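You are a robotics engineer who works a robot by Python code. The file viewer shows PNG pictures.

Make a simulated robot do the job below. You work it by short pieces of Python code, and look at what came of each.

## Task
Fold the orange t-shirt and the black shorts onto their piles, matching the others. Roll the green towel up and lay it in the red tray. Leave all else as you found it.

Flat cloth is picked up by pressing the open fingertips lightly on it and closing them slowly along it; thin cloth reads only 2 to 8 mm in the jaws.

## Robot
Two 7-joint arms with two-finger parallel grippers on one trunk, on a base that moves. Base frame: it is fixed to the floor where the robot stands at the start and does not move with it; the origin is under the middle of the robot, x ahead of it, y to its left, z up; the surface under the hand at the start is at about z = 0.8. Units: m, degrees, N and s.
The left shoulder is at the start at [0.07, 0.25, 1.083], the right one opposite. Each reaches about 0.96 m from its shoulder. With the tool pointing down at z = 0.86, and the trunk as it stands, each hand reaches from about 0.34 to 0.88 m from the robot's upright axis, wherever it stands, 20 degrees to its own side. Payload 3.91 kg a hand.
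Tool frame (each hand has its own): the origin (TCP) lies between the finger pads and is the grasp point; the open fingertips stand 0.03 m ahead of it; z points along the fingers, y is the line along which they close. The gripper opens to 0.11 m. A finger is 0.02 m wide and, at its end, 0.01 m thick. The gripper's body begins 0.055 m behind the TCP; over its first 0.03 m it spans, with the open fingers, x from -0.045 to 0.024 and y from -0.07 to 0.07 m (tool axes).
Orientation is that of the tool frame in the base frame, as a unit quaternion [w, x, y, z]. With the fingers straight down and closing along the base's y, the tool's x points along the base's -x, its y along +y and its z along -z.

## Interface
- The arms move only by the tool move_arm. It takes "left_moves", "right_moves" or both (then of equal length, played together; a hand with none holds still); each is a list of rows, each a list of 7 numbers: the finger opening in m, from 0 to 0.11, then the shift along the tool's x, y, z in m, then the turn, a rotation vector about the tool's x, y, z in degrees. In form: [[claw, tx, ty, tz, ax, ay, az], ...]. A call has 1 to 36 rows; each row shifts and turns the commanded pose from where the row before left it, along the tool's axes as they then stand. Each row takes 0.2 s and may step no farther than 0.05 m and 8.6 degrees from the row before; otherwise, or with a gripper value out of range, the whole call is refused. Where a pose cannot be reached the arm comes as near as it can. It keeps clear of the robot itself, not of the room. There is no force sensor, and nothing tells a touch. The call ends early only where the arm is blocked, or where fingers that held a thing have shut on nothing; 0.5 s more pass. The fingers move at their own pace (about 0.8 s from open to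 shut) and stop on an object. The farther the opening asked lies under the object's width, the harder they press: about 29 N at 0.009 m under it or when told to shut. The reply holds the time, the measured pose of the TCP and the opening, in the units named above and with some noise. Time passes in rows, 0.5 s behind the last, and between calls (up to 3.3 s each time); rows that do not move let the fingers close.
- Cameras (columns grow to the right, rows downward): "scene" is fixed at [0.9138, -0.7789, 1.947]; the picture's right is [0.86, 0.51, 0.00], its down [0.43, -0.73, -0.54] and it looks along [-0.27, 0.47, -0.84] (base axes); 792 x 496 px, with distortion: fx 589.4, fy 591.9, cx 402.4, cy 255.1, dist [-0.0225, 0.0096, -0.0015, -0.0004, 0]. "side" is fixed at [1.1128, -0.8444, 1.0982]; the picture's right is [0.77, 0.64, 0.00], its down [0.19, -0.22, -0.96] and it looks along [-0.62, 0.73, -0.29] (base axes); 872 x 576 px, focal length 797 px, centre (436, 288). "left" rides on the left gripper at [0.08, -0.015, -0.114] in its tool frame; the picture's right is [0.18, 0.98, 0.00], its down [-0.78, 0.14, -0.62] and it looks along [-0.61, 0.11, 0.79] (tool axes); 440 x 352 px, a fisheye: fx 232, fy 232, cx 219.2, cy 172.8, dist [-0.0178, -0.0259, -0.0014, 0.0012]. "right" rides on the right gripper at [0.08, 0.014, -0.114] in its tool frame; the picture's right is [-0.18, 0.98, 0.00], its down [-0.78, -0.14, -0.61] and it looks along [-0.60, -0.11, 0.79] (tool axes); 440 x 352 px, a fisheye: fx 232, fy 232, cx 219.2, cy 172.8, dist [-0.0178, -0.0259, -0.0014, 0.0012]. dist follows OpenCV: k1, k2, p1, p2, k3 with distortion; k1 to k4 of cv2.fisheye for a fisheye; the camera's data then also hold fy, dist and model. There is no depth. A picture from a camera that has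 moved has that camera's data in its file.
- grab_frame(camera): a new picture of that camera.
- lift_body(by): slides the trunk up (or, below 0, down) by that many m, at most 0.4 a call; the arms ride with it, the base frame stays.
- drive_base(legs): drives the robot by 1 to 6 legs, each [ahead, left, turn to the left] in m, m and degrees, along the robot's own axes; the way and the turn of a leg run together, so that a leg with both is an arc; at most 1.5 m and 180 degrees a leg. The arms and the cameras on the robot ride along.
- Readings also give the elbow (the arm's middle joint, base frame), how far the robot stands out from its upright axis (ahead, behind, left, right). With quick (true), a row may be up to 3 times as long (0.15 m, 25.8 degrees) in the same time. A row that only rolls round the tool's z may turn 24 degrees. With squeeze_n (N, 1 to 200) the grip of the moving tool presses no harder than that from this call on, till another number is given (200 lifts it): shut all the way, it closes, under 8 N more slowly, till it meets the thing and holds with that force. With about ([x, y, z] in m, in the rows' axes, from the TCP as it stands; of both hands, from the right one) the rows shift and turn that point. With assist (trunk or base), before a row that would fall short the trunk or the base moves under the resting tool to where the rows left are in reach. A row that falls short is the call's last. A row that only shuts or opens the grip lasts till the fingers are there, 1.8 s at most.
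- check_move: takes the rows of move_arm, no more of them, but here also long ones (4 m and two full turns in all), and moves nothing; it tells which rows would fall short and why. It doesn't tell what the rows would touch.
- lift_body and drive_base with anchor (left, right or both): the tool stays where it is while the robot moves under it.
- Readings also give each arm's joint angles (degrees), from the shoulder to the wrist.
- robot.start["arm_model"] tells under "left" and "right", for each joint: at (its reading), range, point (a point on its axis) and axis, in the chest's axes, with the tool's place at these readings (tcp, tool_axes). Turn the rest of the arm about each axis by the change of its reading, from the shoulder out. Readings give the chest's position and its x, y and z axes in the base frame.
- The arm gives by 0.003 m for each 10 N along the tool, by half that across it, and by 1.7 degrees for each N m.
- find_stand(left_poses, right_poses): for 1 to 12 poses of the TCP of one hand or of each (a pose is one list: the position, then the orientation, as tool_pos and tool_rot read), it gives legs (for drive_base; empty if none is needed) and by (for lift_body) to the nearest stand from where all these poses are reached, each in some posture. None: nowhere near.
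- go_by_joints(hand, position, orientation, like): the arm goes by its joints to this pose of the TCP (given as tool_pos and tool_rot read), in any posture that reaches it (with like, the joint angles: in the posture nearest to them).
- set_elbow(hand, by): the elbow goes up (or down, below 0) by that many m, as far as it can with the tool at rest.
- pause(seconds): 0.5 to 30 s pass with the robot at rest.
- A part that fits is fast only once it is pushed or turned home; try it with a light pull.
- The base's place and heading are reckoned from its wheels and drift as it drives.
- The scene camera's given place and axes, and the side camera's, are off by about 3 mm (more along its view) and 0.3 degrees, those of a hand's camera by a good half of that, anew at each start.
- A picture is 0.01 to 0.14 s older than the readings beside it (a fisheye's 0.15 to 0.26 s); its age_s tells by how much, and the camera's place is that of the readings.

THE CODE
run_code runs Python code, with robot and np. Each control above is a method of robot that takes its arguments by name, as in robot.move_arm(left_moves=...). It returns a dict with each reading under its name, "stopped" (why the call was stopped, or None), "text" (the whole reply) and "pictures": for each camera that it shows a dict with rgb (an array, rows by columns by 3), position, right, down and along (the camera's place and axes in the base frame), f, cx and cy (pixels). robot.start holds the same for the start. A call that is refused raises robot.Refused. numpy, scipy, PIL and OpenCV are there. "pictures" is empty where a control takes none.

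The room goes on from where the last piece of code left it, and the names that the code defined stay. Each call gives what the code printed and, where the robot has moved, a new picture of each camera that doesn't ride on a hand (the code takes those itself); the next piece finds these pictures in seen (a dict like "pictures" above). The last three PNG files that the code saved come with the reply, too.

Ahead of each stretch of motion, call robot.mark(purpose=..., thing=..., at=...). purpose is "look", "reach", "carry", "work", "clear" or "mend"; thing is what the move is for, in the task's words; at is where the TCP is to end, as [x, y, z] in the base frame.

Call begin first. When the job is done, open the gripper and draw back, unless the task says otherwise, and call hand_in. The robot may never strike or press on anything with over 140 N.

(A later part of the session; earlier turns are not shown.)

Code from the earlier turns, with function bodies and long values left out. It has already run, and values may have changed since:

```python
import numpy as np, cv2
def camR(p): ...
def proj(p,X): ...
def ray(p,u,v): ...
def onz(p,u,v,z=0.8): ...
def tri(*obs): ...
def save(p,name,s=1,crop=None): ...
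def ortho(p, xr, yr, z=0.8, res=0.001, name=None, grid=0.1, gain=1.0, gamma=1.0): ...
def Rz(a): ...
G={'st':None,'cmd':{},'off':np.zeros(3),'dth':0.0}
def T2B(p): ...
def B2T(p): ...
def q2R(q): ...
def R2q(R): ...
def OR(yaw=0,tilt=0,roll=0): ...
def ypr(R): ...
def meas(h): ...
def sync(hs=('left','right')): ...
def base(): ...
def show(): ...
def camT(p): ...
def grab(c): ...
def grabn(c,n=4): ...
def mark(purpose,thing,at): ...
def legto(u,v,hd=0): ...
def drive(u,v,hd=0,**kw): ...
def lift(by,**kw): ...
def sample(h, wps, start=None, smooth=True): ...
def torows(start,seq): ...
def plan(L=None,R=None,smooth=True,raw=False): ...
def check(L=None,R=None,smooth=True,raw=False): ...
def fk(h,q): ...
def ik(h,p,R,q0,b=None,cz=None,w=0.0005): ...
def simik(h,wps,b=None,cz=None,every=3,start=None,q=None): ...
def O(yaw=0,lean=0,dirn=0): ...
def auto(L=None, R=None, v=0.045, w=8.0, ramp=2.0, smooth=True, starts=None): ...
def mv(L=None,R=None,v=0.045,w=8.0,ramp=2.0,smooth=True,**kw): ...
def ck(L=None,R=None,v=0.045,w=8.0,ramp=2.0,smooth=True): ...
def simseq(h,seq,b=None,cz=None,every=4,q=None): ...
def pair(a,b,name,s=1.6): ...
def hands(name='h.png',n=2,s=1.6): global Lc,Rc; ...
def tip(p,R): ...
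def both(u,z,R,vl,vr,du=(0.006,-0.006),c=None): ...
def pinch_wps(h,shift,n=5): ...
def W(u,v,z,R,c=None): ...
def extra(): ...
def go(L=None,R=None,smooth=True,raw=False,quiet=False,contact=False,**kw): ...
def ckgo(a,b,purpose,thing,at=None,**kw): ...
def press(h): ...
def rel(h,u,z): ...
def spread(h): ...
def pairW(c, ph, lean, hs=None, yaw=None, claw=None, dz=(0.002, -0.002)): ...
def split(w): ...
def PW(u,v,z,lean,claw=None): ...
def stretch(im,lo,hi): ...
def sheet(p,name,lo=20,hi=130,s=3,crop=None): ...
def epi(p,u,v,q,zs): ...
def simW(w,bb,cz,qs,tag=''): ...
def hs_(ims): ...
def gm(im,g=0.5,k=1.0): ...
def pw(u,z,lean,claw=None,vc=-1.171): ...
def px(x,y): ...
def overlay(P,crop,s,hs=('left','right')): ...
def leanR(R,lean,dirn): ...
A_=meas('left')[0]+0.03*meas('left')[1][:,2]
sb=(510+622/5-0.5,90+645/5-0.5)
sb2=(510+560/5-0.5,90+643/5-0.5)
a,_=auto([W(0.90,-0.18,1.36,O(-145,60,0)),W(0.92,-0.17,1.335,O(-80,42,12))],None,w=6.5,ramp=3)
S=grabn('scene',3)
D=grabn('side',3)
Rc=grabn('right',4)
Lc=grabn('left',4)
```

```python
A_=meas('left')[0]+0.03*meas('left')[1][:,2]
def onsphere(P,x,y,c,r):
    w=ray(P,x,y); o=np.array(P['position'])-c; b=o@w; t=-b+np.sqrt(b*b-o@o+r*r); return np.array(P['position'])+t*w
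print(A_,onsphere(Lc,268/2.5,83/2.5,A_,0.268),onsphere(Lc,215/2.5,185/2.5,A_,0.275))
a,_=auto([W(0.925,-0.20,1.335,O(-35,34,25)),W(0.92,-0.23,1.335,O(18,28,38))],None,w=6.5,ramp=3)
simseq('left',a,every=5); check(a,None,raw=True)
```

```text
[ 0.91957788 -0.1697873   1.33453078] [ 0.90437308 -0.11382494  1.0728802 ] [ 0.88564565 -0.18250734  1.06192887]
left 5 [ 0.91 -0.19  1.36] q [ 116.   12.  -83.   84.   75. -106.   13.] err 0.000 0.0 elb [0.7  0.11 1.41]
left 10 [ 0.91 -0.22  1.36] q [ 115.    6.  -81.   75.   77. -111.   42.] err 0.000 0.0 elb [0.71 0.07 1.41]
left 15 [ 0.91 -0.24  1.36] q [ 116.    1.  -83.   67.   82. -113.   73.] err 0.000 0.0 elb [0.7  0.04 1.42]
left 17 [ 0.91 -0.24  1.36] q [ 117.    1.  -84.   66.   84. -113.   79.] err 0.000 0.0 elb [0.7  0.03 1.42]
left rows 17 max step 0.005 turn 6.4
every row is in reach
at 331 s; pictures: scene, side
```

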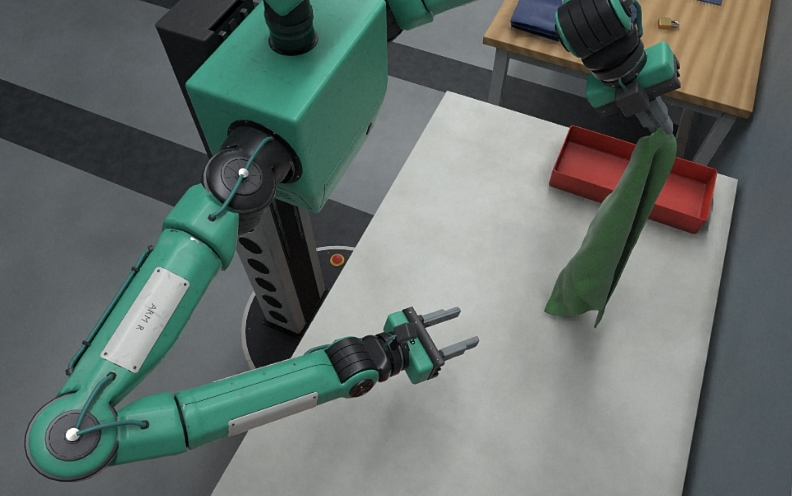

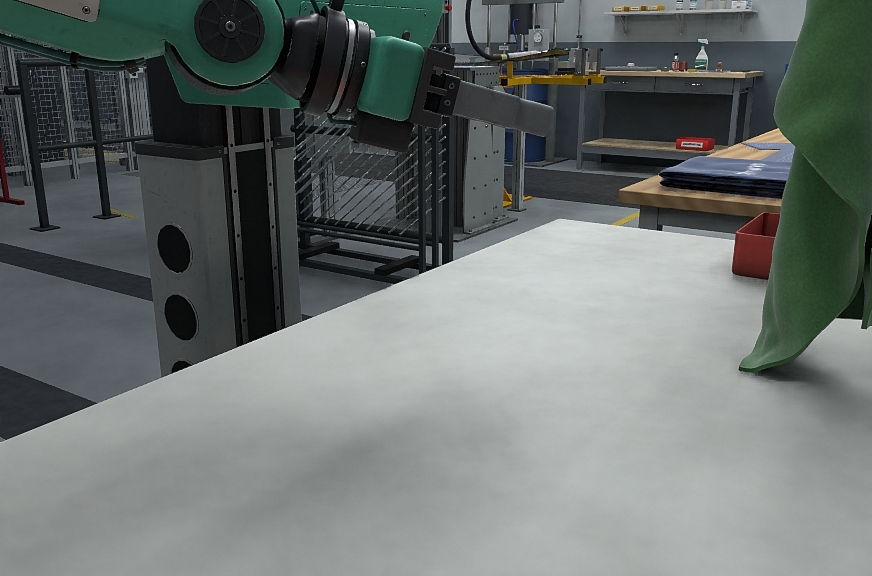

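```python
a,_=auto([W(0.925,-0.20,1.345,O(-35,36,22)),W(0.92,-0.225,1.34,O(22,31,33))],None,w=6.5,ramp=3)
ckgo(a,None,'work','green towel')
S=grabn('scene',3); D=grabn('side',2); Rc=grabn('right',2); Lc=grabn('left',2)
save(gm(S['rgb'][100:360,490:700],0.7,1.5),'a.png',4)
pair(Lc,Rc,'h.png',2)
```

```text
left [ 0.9073 -0.2336  1.3656] [20.1 30.5  6.7] open 0.0049 | d [ 0.3 -0.2 -0.1] | q [125.0, 3.7, -94.9, 71.4, 92.6, -103.9, 85.4] elb [0.68 0.05 1.46]
right [ 0.7166 -0.4542  1.0585] [-130.1  -74.9   -0.3] open 0.0508 | d [ 0.2 -2.   0.7] | q [62.5, 89.8, -88.6, 137.5, -116.5, -2.1, 6.4] elb [ 0.35 -0.85  1.23]
t 335.3 base [ 0.274 -0.198 -0.7  ] chest z 1.2351 stopped None
at 337 s; pictures: scene, side, a.png, h.png
```

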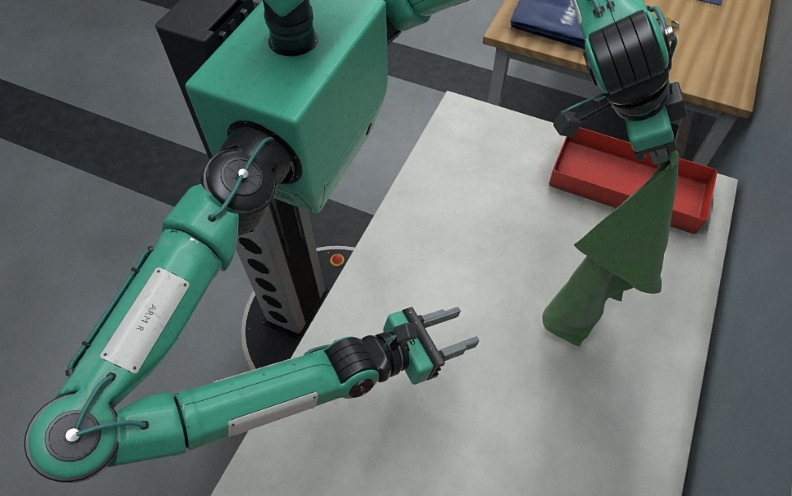

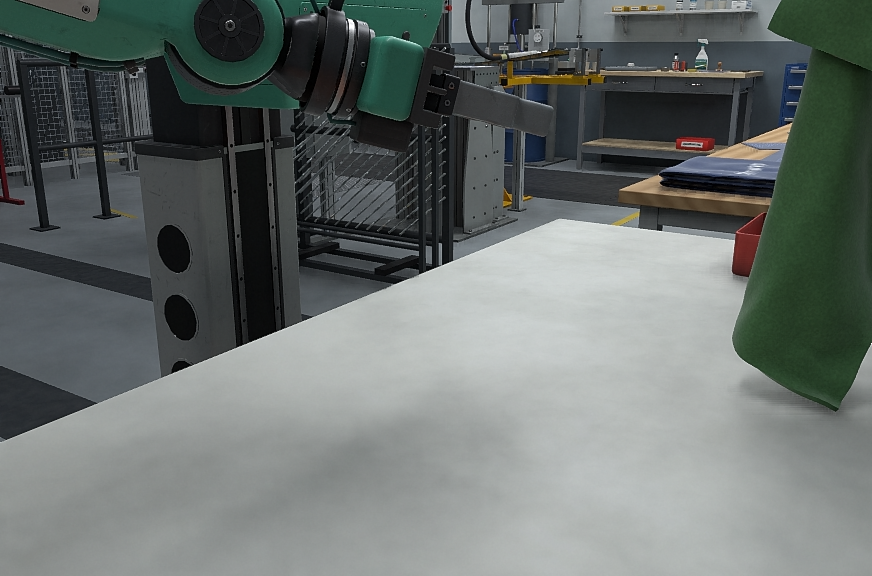

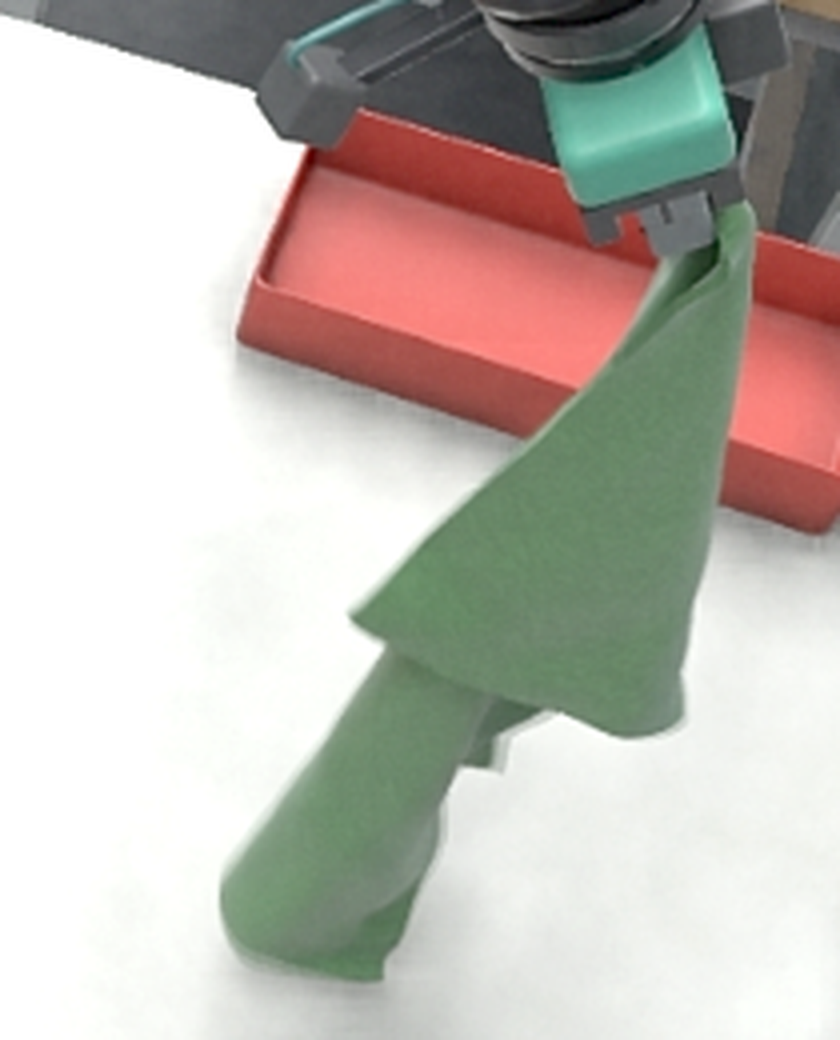

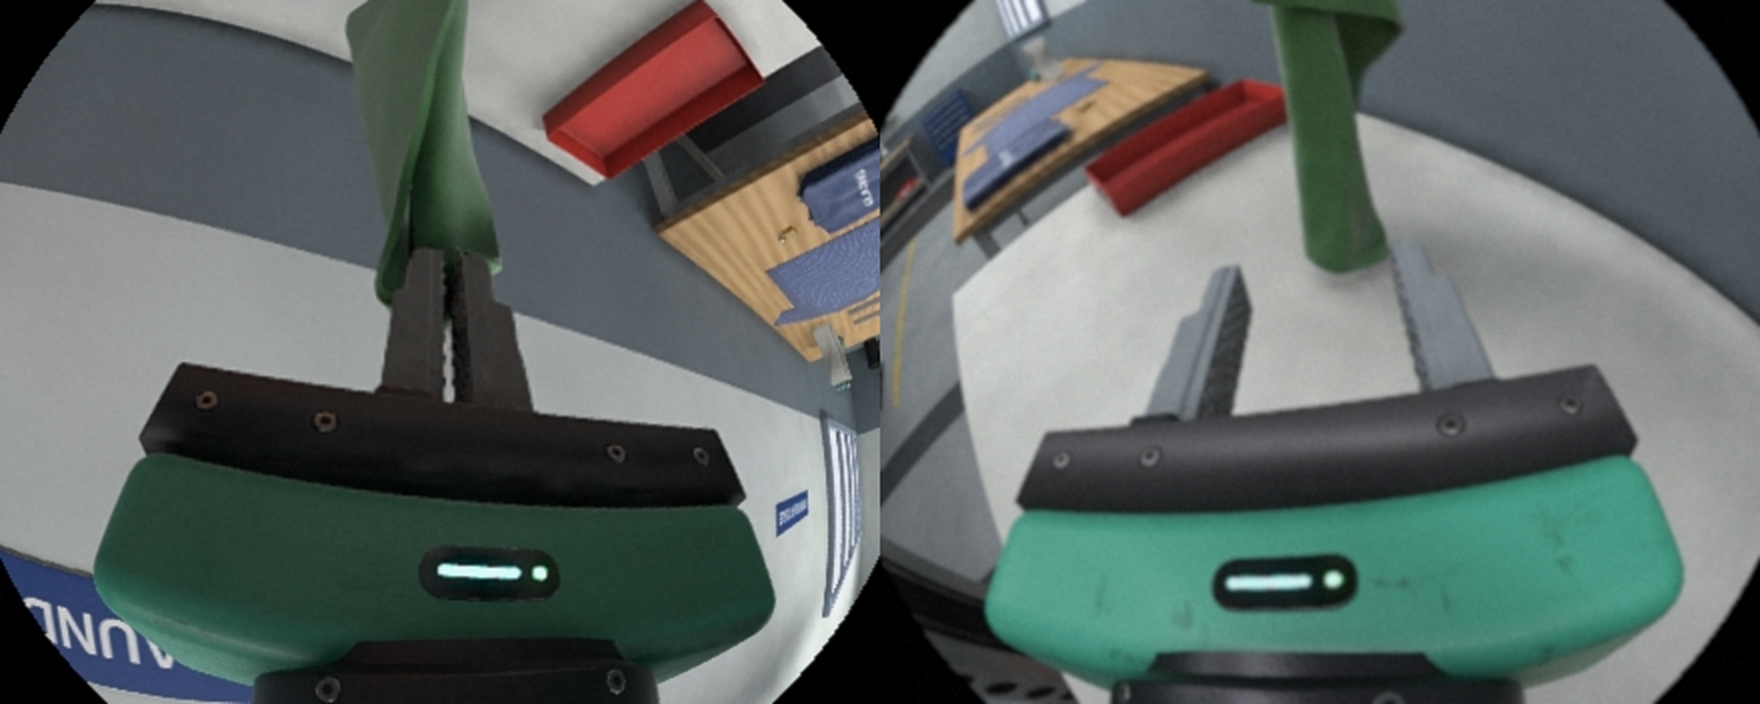

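```python
def gmask(P):
    r=P['rgb'].astype(float); return (r[...,1]-0.5*(r[...,0]+r[...,2])>12)&(r[...,1]>r[...,2]+15)&(r[...,0]>r[...,2]-6)
def leftmost(P,box):
    x0,y0,x1,y1=box; m=gmask(P)[y0:y1,x0:x1]; ys,xs=np.nonzero(m); i=xs==xs.min(); return x0+xs.min()-0.3,y0+ys[i].mean()
for k in range(4):
    S=grab('scene'); D=grab('side')
    ps=leftmost(S,(560,225,620,254)); pd=leftmost(D,(740,0,830,45)); print(ps,pd,tri((S,*ps),(D,*pd)))
S=grabn('scene',2); D=grabn('side',2)
def epi(P,q,Q,curve):
    best=min((tri((P,*q),(Q,*c))[1][0],i) for i,c in enumerate(curve)); return tri((P,*q),(Q,*curve[best[1]]))
md=gmask(D); ms=gmask(S)
save(gm(D['rgb'][0:100,740:872],0.7,1.5),'b.png',7); save(gm(S['rgb'][200:310,560:680],0.7,1.5),'a.png',7)
```

```text
(np.float64(575.7), np.float64(245.0)) (np.float64(770.7), np.float64(27.5)) (array([ 0.86368797, -0.24715779,  1.11380833]), array([0.0015, 0.0015]))
(np.float64(575.7), np.float64(245.0)) (np.float64(770.7), np.float64(27.5)) (array([ 0.86368797, -0.24715779,  1.11380833]), array([0.0015, 0.0015]))
(np.float64(575.7), np.float64(245.0)) (np.float64(770.7), np.float64(27.5)) (array([ 0.86368797, -0.24715779,  1.11380833]), array([0.0015, 0.0015]))
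(np.float64(575.7), np.float64(246.0)) (np.float64(770.7), np.float64(27.5)) (array([ 0.86416787, -0.24914453,  1.11377749]), array([0.0016, 0.0016]))
at 339 s; pictures: b.png, a.png
```

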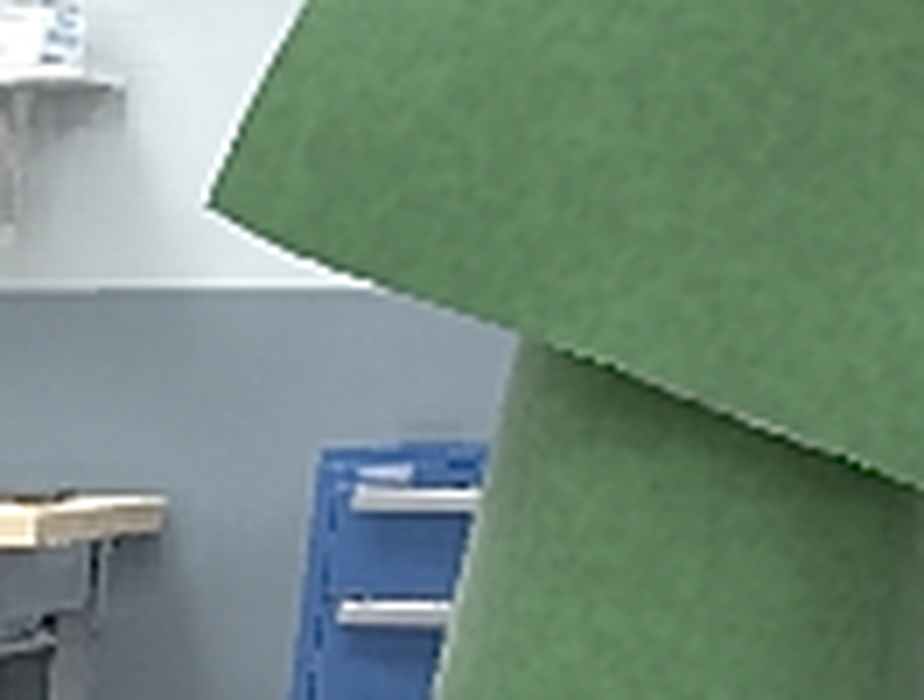

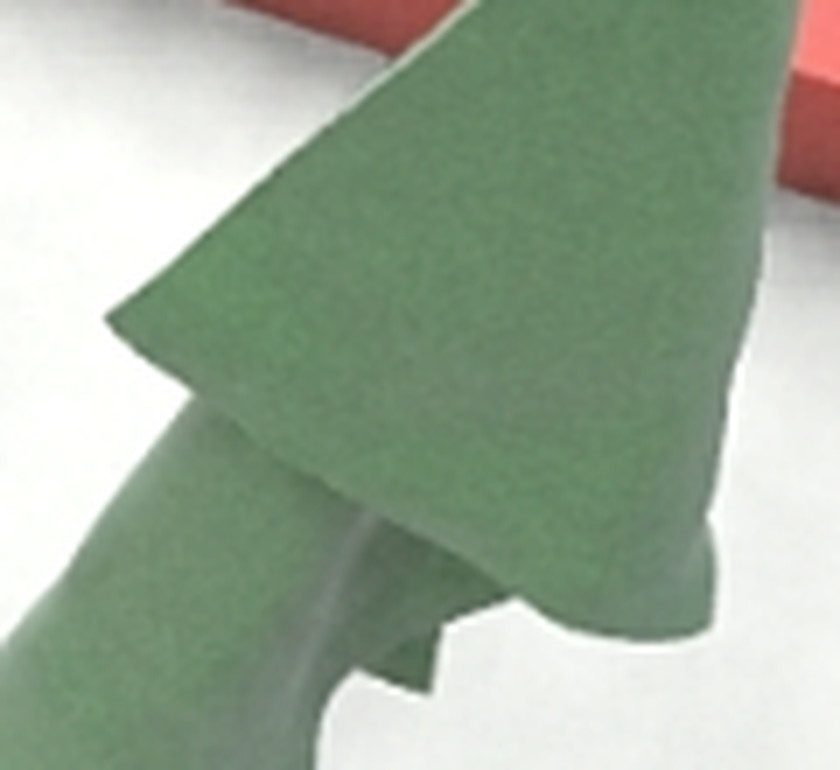

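```python
def line3(P,p0,p1,Q,q0,q1):
    n1=np.cross(ray(P,*p0),ray(P,*p1)); n2=np.cross(ray(Q,*q0),ray(Q,*q1)); d=np.cross(n1,n2); d/=np.linalg.norm(d)
    print('plane angle',np.degrees(np.arccos(abs(n1@n2)/np.linalg.norm(n1)/np.linalg.norm(n2))).round(0)); return d
s_=lambda x,y:(560+x/7-0.5,200+y/7-0.5); d_=lambda x,y:(740+x/7-0.5,y/7-0.5)
eL=line3(S,s_(105,318),s_(250,432),D,d_(208,206),d_(520,335)); eL*=np.sign(eL[0])
eS=line3(S,s_(105,318),s_(260,185),D,d_(208,206),d_(305,0)); eS*=np.sign(eS[2])
print(eL,eS,eL@eS,np.cross(eL,eS))
B,_=tri((S,*s_(103,318)),(D,*d_(206,206))); print(B)
eL2=line3(S,s_(250,432),s_(520,598),D,d_(520,335),d_(920,488)); print(eL2)
# main body's nearest silhouette at the height of the corner
print(tri((S,*s_(195,398)),(D,*d_(470,520))))
```

```text
plane angle 45.0
plane angle 36.0
[ 0.9224037  -0.11943458 -0.36729661] [0.31812285 0.08605562 0.94413573] -0.0636181841462426 [-0.08115451 -0.98771974  0.11737289]
[ 0.86189339 -0.24697912  1.11262475]
plane angle 48.0
[ 0.93520234  0.01011452 -0.35396932]
(array([ 0.89173059, -0.23438524,  1.07758383]), array([0.0003, 0.0003]))
at 339 s; pictures: none, as the robot has not moved
```

```python
RB=O(-185,69,-5)
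GB=B+0.028*eL+0.014*eS
pre=GB-0.065*RB[:,2]
_,b=auto(None,[W(0.76,-0.34,1.10,O(-158,72,22),0.04),W(*pre,RB,0.032)],w=7)
simseq('right',b,every=3)
ckgo(None,b,'reach','green towel')
S=grabn('scene',2); D=grabn('side',2); Rc=grabn('right',3)
save(gm(Rc['rgb'],0.8,1.2),'c.png',2.5)
```

```text
right 2 [ 0.72 -0.42  1.07] q [  86.   85. -112.  142.  -17.  -16.  -89.] err 0.005 1.2 elb [ 0.39 -0.84  1.23]
right 3 [ 0.72 -0.4   1.09] q [  90.   79. -114.  142.  -14.  -24.  -87.] err 0.021 4.6 elb [ 0.43 -0.84  1.23]
right 4 [ 0.73 -0.38  1.1 ] q [  96.   71. -119.  142.  -11.  -36.  -83.] err 0.036 6.5 elb [ 0.48 -0.82  1.24]
right 5 [ 0.73 -0.35  1.11] q [ 103.   58. -123.  142.   -5.  -52.  -78.] err 0.048 5.4 elb [ 0.56 -0.78  1.28]
right 6 [ 0.74 -0.33  1.12] q [ 107.   42. -121.  142.    9.  -75.  -72.] err 0.045 1.8 elb [ 0.63 -0.71  1.32]
right 7 [ 0.76 -0.3   1.13] q [ 107.   33. -116.  142.   17.  -89.  -68.] err 0.020 1.9 elb [ 0.67 -0.65  1.33]
right 9 [ 0.79 -0.25  1.15] q [ 106.   22. -109.  133.   29. -101.  -64.] err 0.000 0.0 elb [ 0.7  -0.58  1.34]
right 10 [ 0.8  -0.24  1.15] q [ 106.   19. -108.  130.   32. -102.  -64.] err 0.000 0.0 elb [ 0.71 -0.57  1.34]
NOT MOVED: right rows 10 max step 0.033 turn 6.4
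right hand would fall short: row 3, 4, 5, 6, 7, 8, 9, 10 (row 3: joint 4 at its end (1 is at the shoulder); short by 0.024 m and 6.0 degrees; another posture of the arm reaches the last pose; with assist the robot looks for a place from which the rows are in reach)
at 339 s; pictures: scene, side, c.png
```

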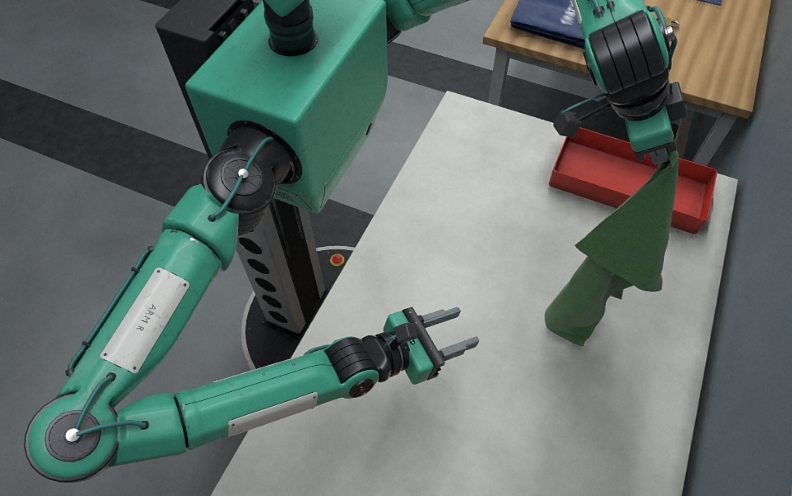

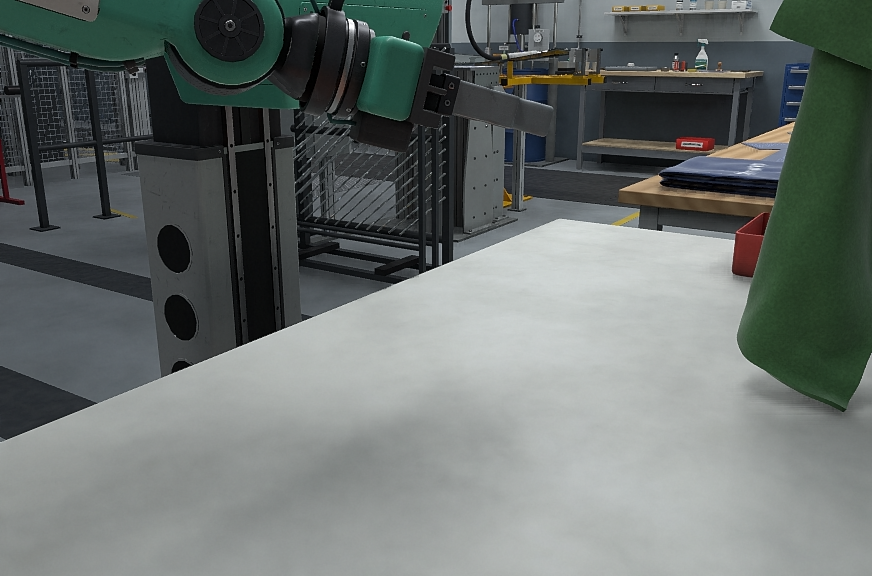

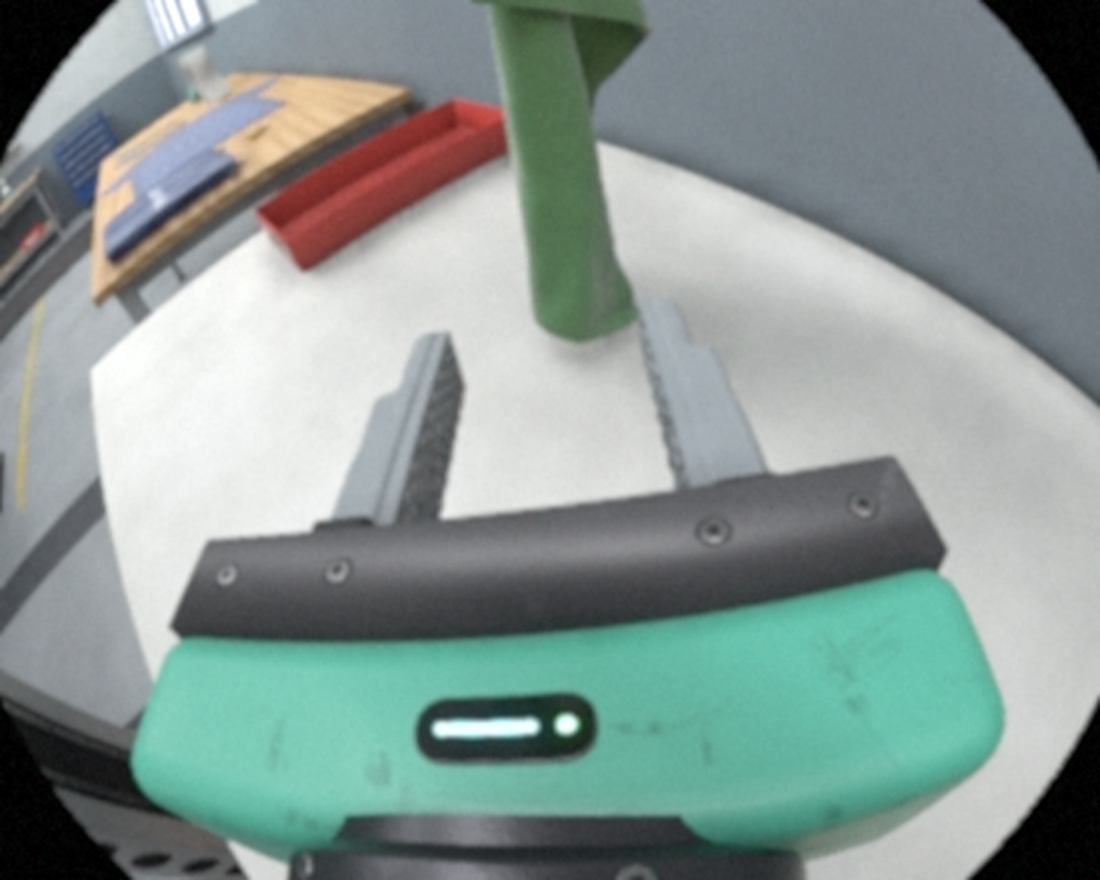

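```python
def fkT(h,q,b=None,cz=None):
    b=base() if b is None else b; cz=G['st']['chest position'][2] if cz is None else cz
    Rb=Rz(np.radians(b[2])); p,R,pts=fk(h,q); o=np.array([b[0],b[1],cz])
    return Rb@(p+np.array([0.004,0,0]))+o,Rb@R,[Rb@x+o for x in pts]
def jpath(h,goal,qlike,n=4,claw=None):
    q0=np.array(G['st'][h+'_joint angles']); q1,e,a,el=ik(h,goal[0],goal[1],np.array(qlike,float)); print('goal q',q1.round(0),round(e,4),round(a,2))
    p0,R0,c0=G['cmd'][h]; d0=p0-fkT(h,q0)[0]; out=[]
    for t in np.linspace(0,1,n+1)[1:-1]:
        p,R,_=fkT(h,q0+(q1-q0)*t); out.append((p+d0*(1-t),R,None if goal[2] is None else c0+(goal[2]-c0)*t))
    return out+[goal]
RB=O(-183,69,-3); pre=GB-0.06*RB[:,2]
wp=jpath('right',W(*pre,RB,0.032),[106,19,-108,130,-148,102,116],n=4)
for p,R,c in wp: print((p+0.03*R[:,2]).round(3),R[:,2].round(2))
_,b=auto(None,wp,w=7); check(None,b,raw=True); simseq('right',b,every=3)
```

```text
goal q [ 106.   21. -109.  131. -150.   99.  115.] 0.0 0.0
[ 0.752 -0.353  1.008] [ 0.47  0.71 -0.53]
[ 0.781 -0.306  1.   ] [ 0.5   0.49 -0.72]
[ 0.819 -0.277  1.042] [ 0.7   0.19 -0.69]
[ 0.836 -0.246  1.137] [ 0.93 -0.05 -0.36]
right rows 15 max step 0.028 turn 6.6
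every row is in reach
right 3 [ 0.73 -0.39  1.03] q [  52.   77.  -73.  136. -124.   20.   24.] err 0.000 0.0 elb [ 0.42 -0.83  1.17]
right 6 [ 0.76 -0.33  1.02] q [  59.   58.  -72.  135. -131.   53.   45.] err 0.000 0.0 elb [ 0.53 -0.78  1.12]
right 9 [ 0.79 -0.29  1.05] q [  64.   42.  -73.  133. -144.   81.   64.] err 0.000 0.0 elb [ 0.62 -0.7   1.11]
right 12 [ 0.8  -0.26  1.1 ] q [  68.   31.  -75.  132. -160.   99.   76.] err 0.000 0.0 elb [ 0.67 -0.64  1.11]
right 15 [ 0.81 -0.24  1.15] q [  86.   24.  -90.  131. -162.  108.   96.] err 0.000 0.0 elb [ 0.71 -0.6   1.21]
at 339 s; pictures: scene, side
```

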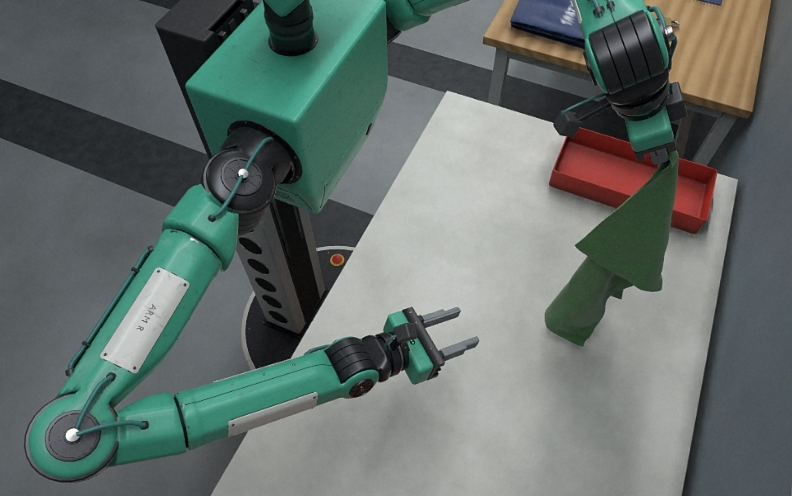

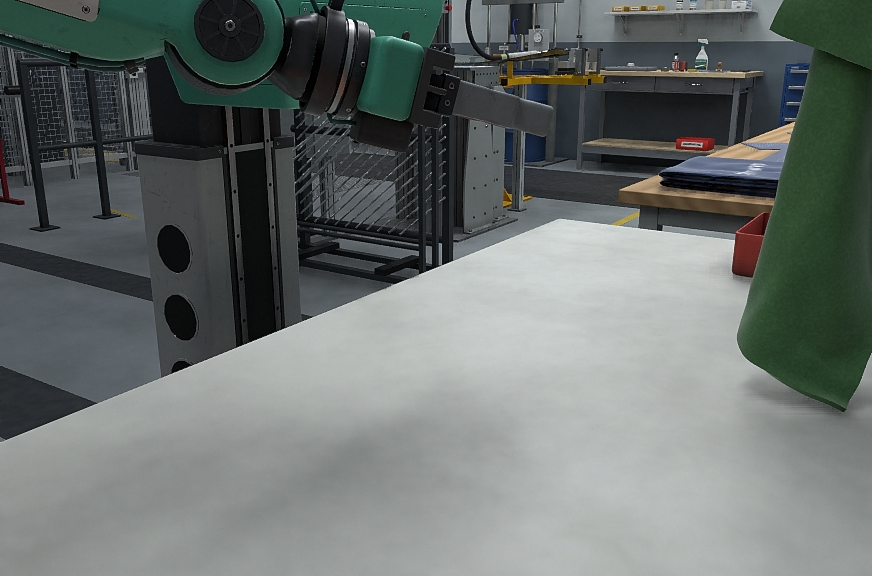

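```python
wp2=[(wp[0][0]+[0.005,0,0.05],)+wp[0][1:],(wp[1][0]+[0.005,0,0.075],)+wp[1][1:],(wp[2][0]+[-0.005,0,0.06],)+wp[2][1:],wp[3]]
_,b=auto(None,wp2,w=7)
ckgo(None,b,'reach','green towel')
S=grabn('scene',2); D=grabn('side',2); Rc=grabn('right',3)
save(gm(Rc['rgb'],0.8,1.2),'c.png',2.5)
```

```text
left [ 0.9073 -0.2331  1.3654] [20.  30.5  6.7] open 0.0049 | d [ 0.3  0.3 -0.3] | q [125.0, 3.6, -94.9, 71.7, 92.6, -103.9, 85.7] elb [0.68 0.05 1.47]
right [ 0.809  -0.2445  1.1482] [ 1.769e+02 -6.890e+01 -1.000e-01] open 0.033 | d [0.7 0.2 0.4] | q [90.1, 23.1, -93.5, 130.8, -159.2, 107.6, 99.9] elb [ 0.72 -0.59  1.24]
t 342.6 base [ 0.274 -0.198 -0.7  ] chest z 1.2364 stopped None
at 343 s; pictures: scene, side, c.png
```

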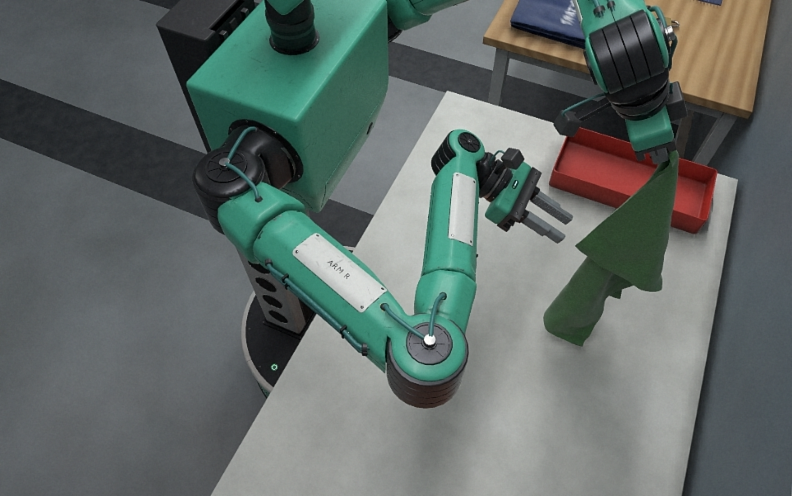

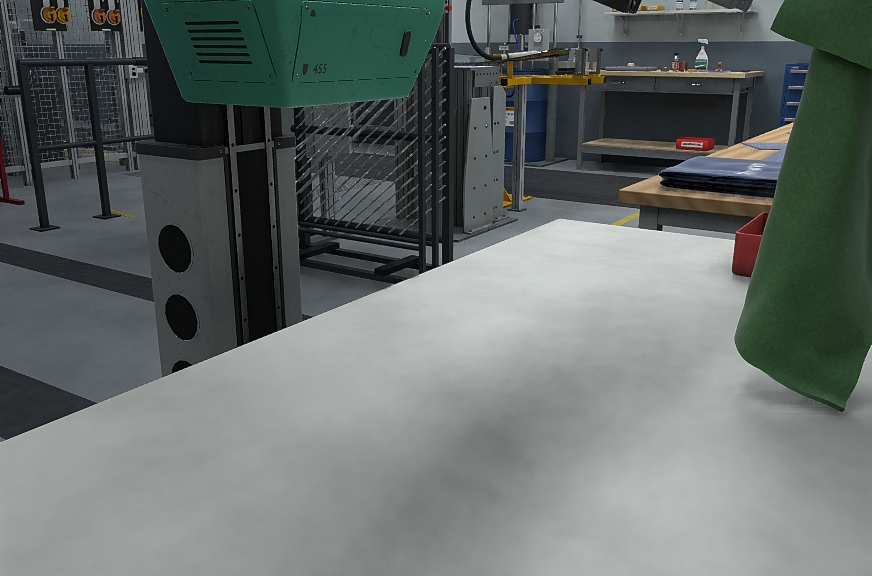

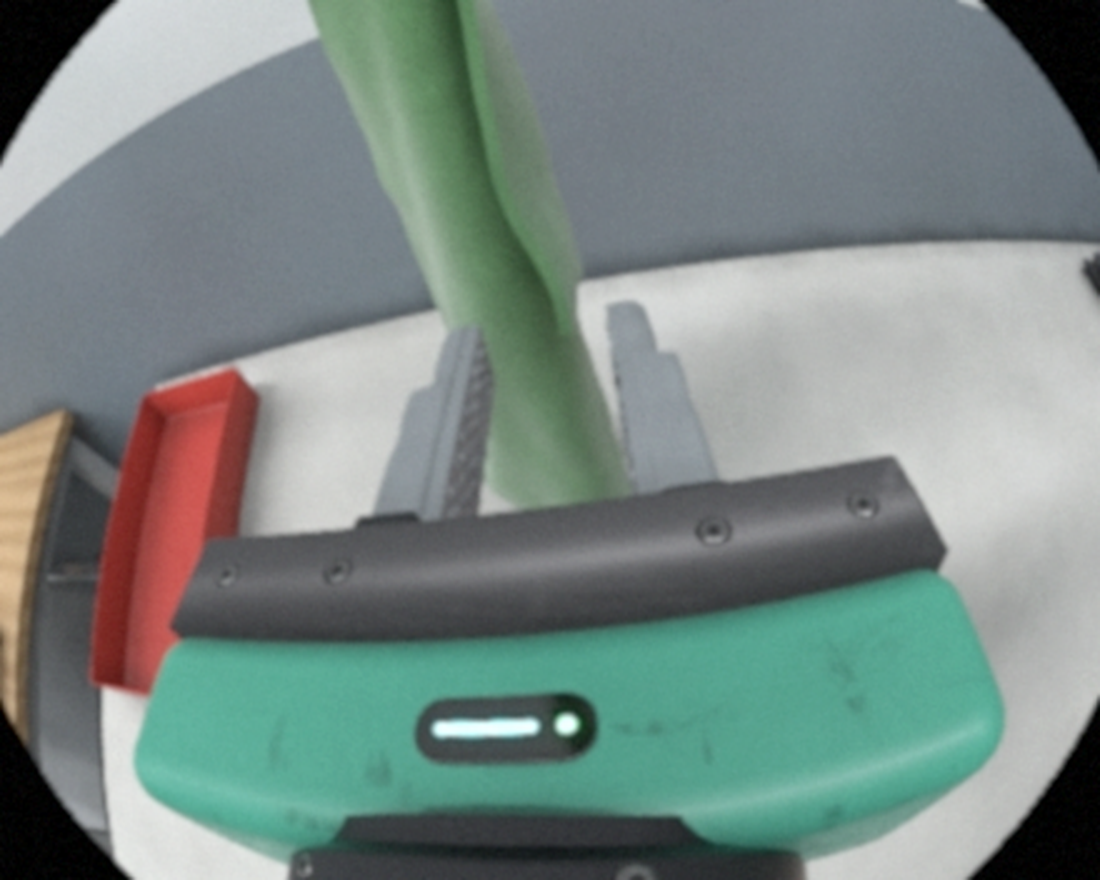

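```python
ps=leftmost(S,(570,225,620,254)); pd=leftmost(D,(755,0,830,45)); B2,e=tri((S,*ps),(D,*pd)); B2=B2+[-0.0015,0,-0.001]; print(B2,e)
print(proj(Rc,B2)*2.5, tri((S,*ps),(D,*pd),(Rc,562/2.5,335/2.5)))
w=ray(Rc,562/2.5,335/2.5); o=np.array(Rc['position']); print('ray at z',o+w*(B2[2]-o[2])/w[2])
save(overlay(S,(520,180,620,270),8,hs=('right',)),'a.png')
save(gm(Rc['rgb'][60:180,160:280],0.7,1.3),'c.png',7)
```

```text
[ 0.86314677 -0.25112704  1.11274674] [0.0016 0.0016]
[566.85641547 326.37800417] (array([ 0.86356727, -0.24921543,  1.11198175]), array([0.0028, 0.0018, 0.0024]))
ray at z [ 0.85973234 -0.24898938  1.11274674]
at 343 s; pictures: a.png, c.png
```

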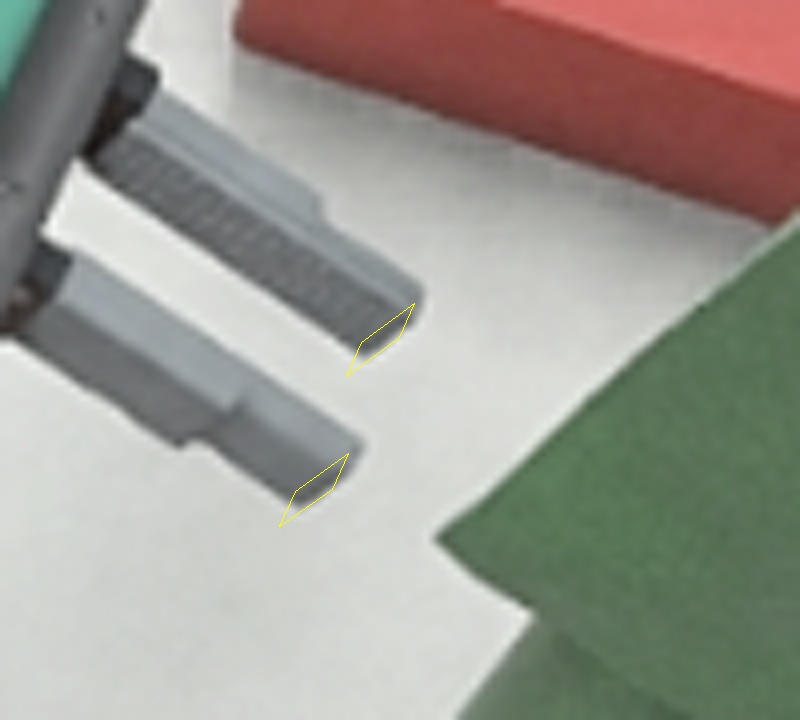

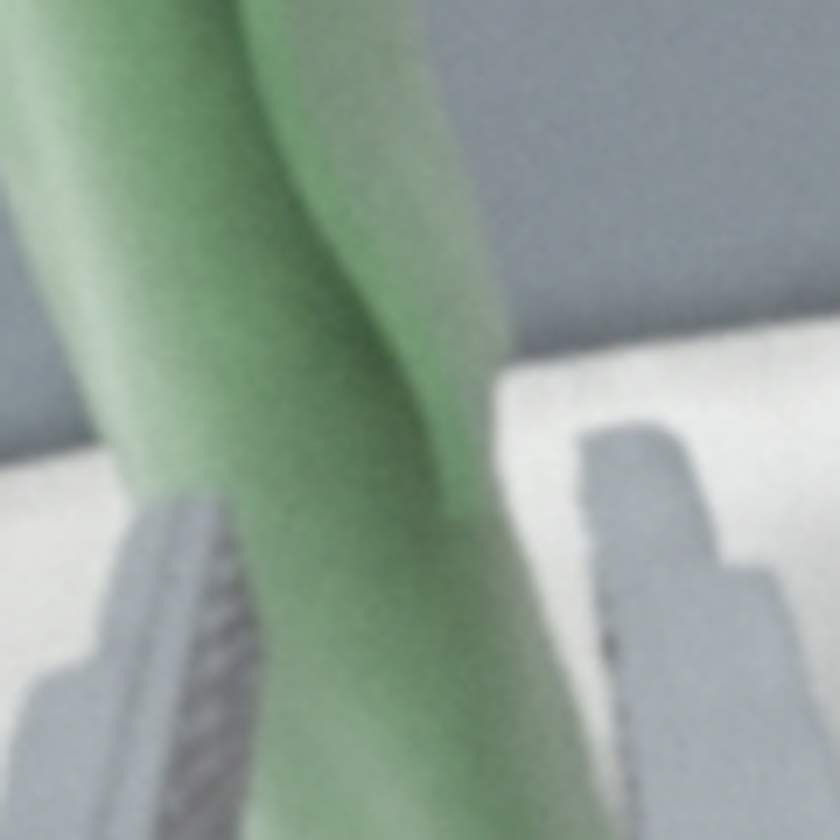

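```python
T=np.array([0.887,-0.2535,1.1155])
b=sample('right',[(2,)+W(*(T-0.03*RB[:,2]),RB,0.024),(3,)+W(*T,RB,0.024)])
ckgo(None,b,'reach','green towel',quiet=True)
Rc=grabn('right',2); S=grab('scene')
save(gm(Rc['rgb'][60:220,140:300],0.7,1.3),'c.png',5); save(overlay(S,(540,190,660,300),7,hs=('right',)),'a.png')
```

```text
at 345 s; pictures: scene, side, c.png, a.png
```

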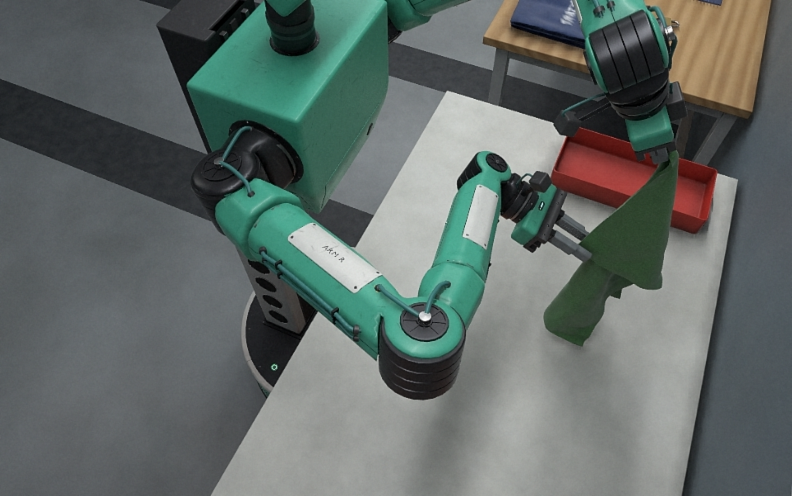

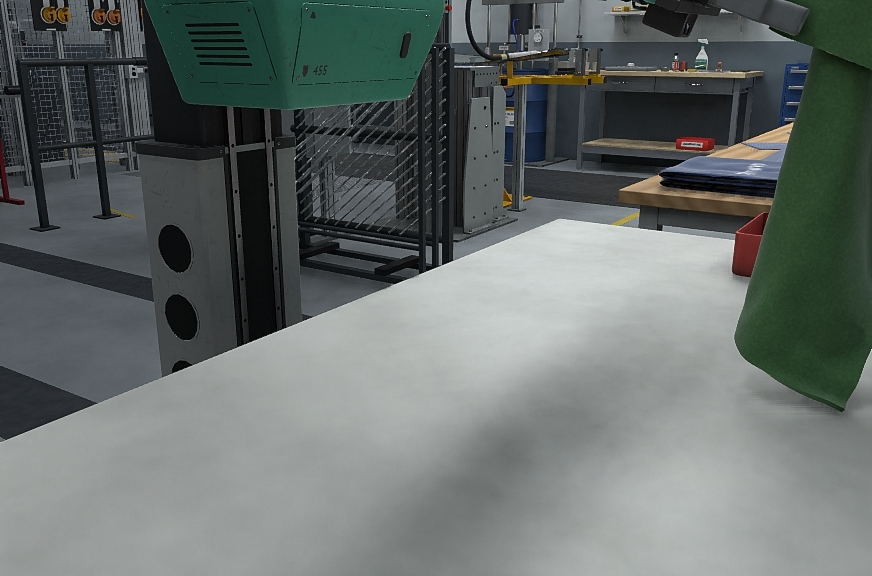

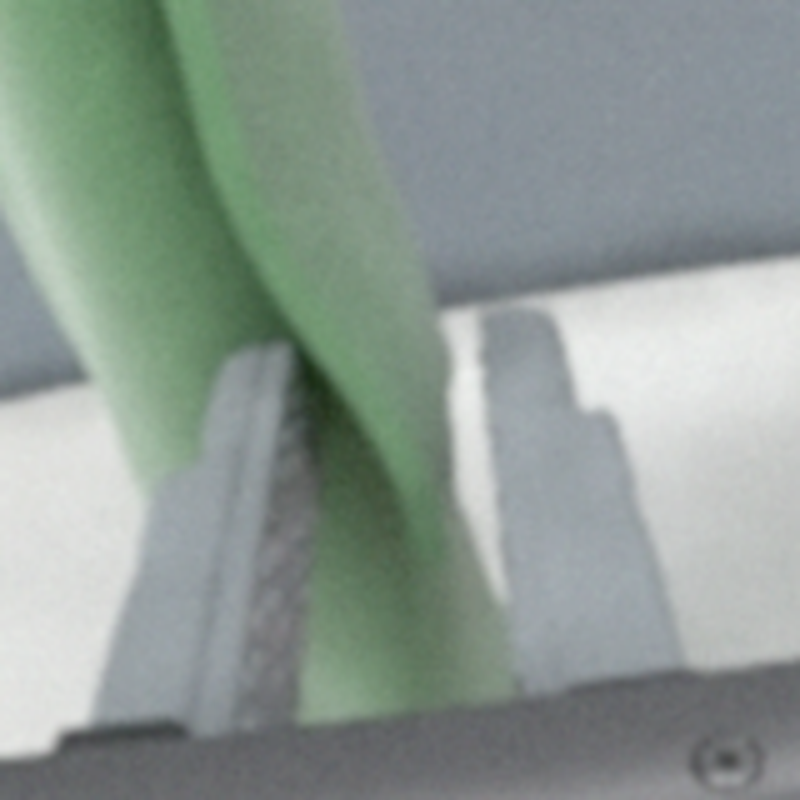

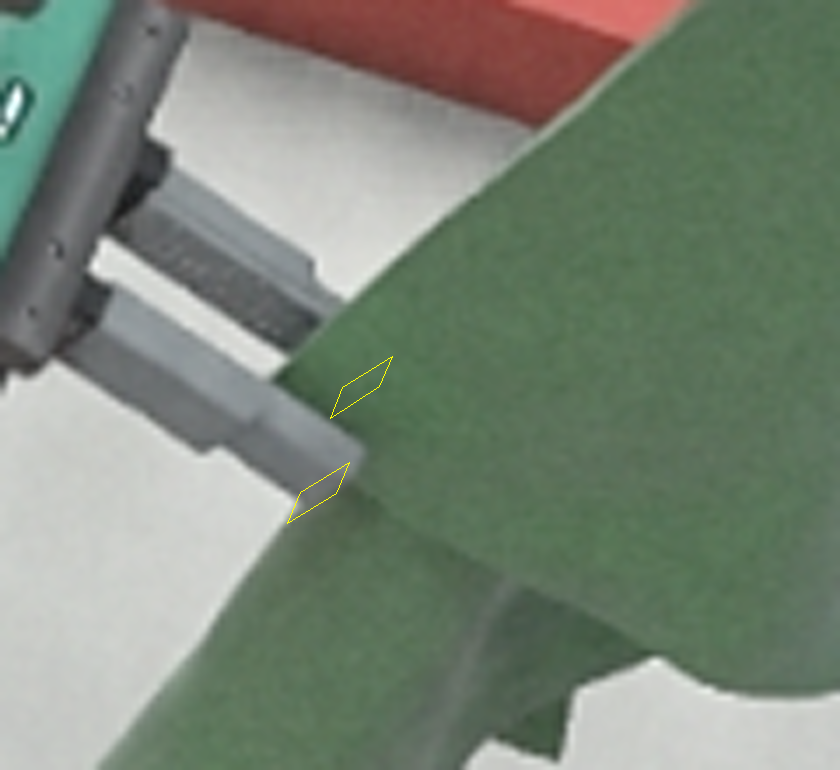

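```python
mark('reach','green towel',G['cmd']['right'][0])
go(None,[(1,None,None,0.0),(1,None,None,0.0)],smooth=False,quiet=True); print(meas('right')[2])
LW=[W(0.93,-0.17,1.34,O(-15,34,25)),W(0.95,-0.11,1.33,O(-55,38,15)),W(0.97,-0.075,1.315,O(-85,42,8))]
RW=[W(0.885,-0.285,1.145,O(-155,64,22)),W(0.92,-0.305,1.215,O(-122,52,22)),W(0.965,-0.318,1.31,O(-92,42,5))]
a,b=auto(LW,RW,v=0.03,w=6,ramp=3)
print(np.round([np.linalg.norm(x[0]+0.025*x[1][:,2]-y[0]-0.025*y[1][:,2]) for x,y in zip(a,b)],3))
p,R,_=meas('left'); p2,R2,_=meas('right'); print(np.linalg.norm(p+0.025*R[:,2]-p2-0.025*R2[:,2]))
check(a,b,raw=True); simseq('left',a,every=5); simseq('right',b,every=5)
```

```text
0.0027
[0.231 0.232 0.232 0.232 0.232 0.233 0.233 0.234 0.234 0.233 0.232 0.231
 0.23  0.23  0.23  0.231 0.232 0.234 0.236 0.239 0.242 0.243]
0.23062382479965976
left rows 22 max step 0.010 turn 5.7
right rows 22 max step 0.017 turn 5.7
every row is in reach
left 5 [ 0.91 -0.2   1.37] q [ 125.    8.  -95.   76.   90. -101.   63.] err 0.000 0.0 elb [0.67 0.09 1.46]
left 10 [ 0.92 -0.15  1.36] q [125.  16. -96.  84.  87. -96.  34.] err 0.000 0.0 elb [0.67 0.14 1.46]
left 15 [ 0.93 -0.11  1.35] q [124.  24. -97.  90.  83. -90.   6.] err 0.000 0.0 elb [0.66 0.19 1.44]
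left 20 [ 0.95 -0.08  1.34] q [123.  29. -98.  93.  80. -84. -16.] err 0.000 0.0 elb [0.65 0.22 1.43]
left 22 [ 0.95 -0.08  1.34] q [123.  29. -99.  94.  79. -83. -20.] err 0.000 0.0 elb [0.65 0.23 1.43]
right 5 [ 0.86 -0.28  1.14] q [ 103.   38. -107.  129. -156.   72.   95.] err 0.000 0.0 elb [ 0.66 -0.68  1.3 ]
right 10 [ 0.87 -0.3   1.18] q [ 115.   44. -111.  126. -138.   52.   67.] err 0.000 0.0 elb [ 0.61 -0.71  1.36]
right 15 [ 0.9  -0.31  1.24] q [ 128.   39. -116.  114. -109.   48.   25.] err 0.000 0.0 elb [ 0.59 -0.69  1.43]
right 20 [ 0.94 -0.32  1.32] q [ 134.   31. -115.   99.  -90.   60.  -15.] err 0.000 0.0 elb [ 0.6  -0.64  1.47]
right 22 [ 0.95 -0.32  1.33] q [ 134.   29. -115.   96.  -88.   63.  -22.] err 0.000 0.0 elb [ 0.6  -0.63  1.48]
at 346 s; pictures: scene, side
```

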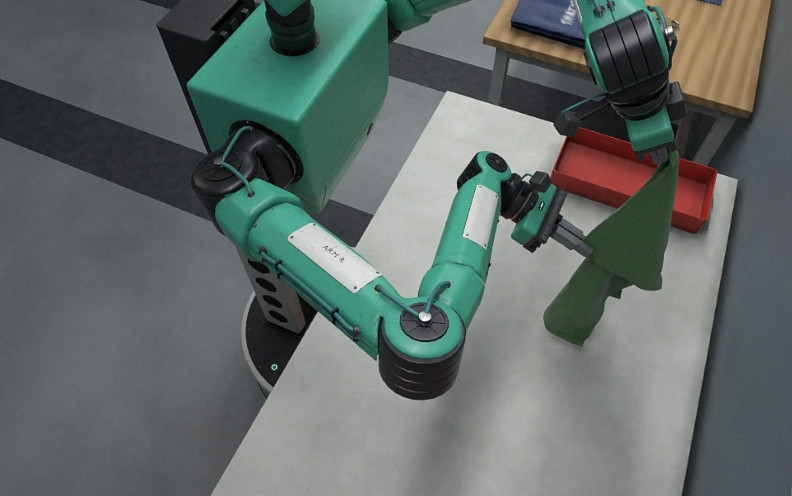

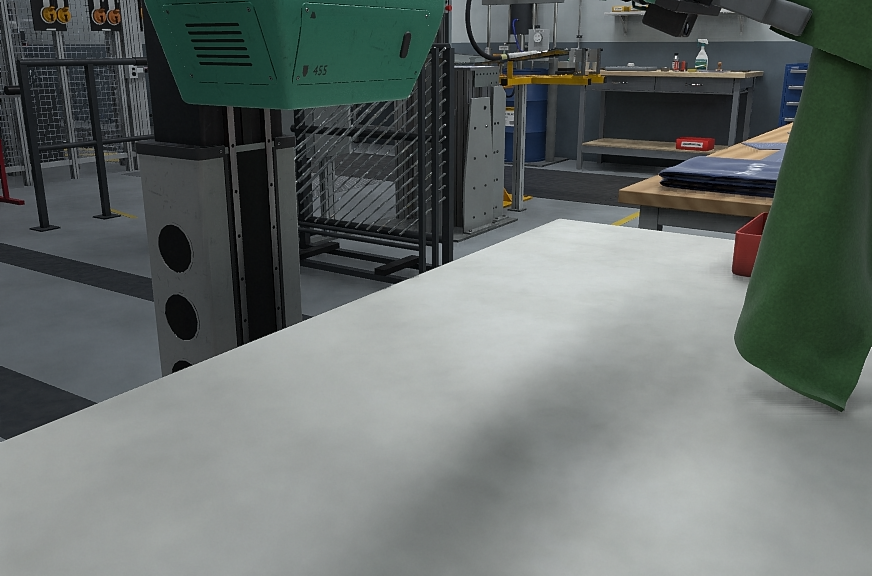

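```python
ckgo(a,b,'work','green towel')
hands(n=2)
```

```text
left [ 0.9498 -0.0775  1.3363] [-84.   -1.7  41.9] open 0.0051 | d [-0.3  0.3 -1. ] | q [123.0, 30.5, -97.4, 95.3, 78.8, -84.3, -19.5] elb [0.65 0.23 1.43]
right [ 0.9457 -0.3194  1.332 ] [-90.3  -4.8  42. ] open 0.0027 | d [ 0.7  0.3 -0.3] | q [136.1, 28.6, -116.2, 96.7, -87.5, 61.9, -21.0] elb [ 0.59 -0.63  1.49]
t 351.3 base [ 0.274 -0.198 -0.7  ] chest z 1.2346 stopped None
at 352 s; pictures: scene, side, h.png
```

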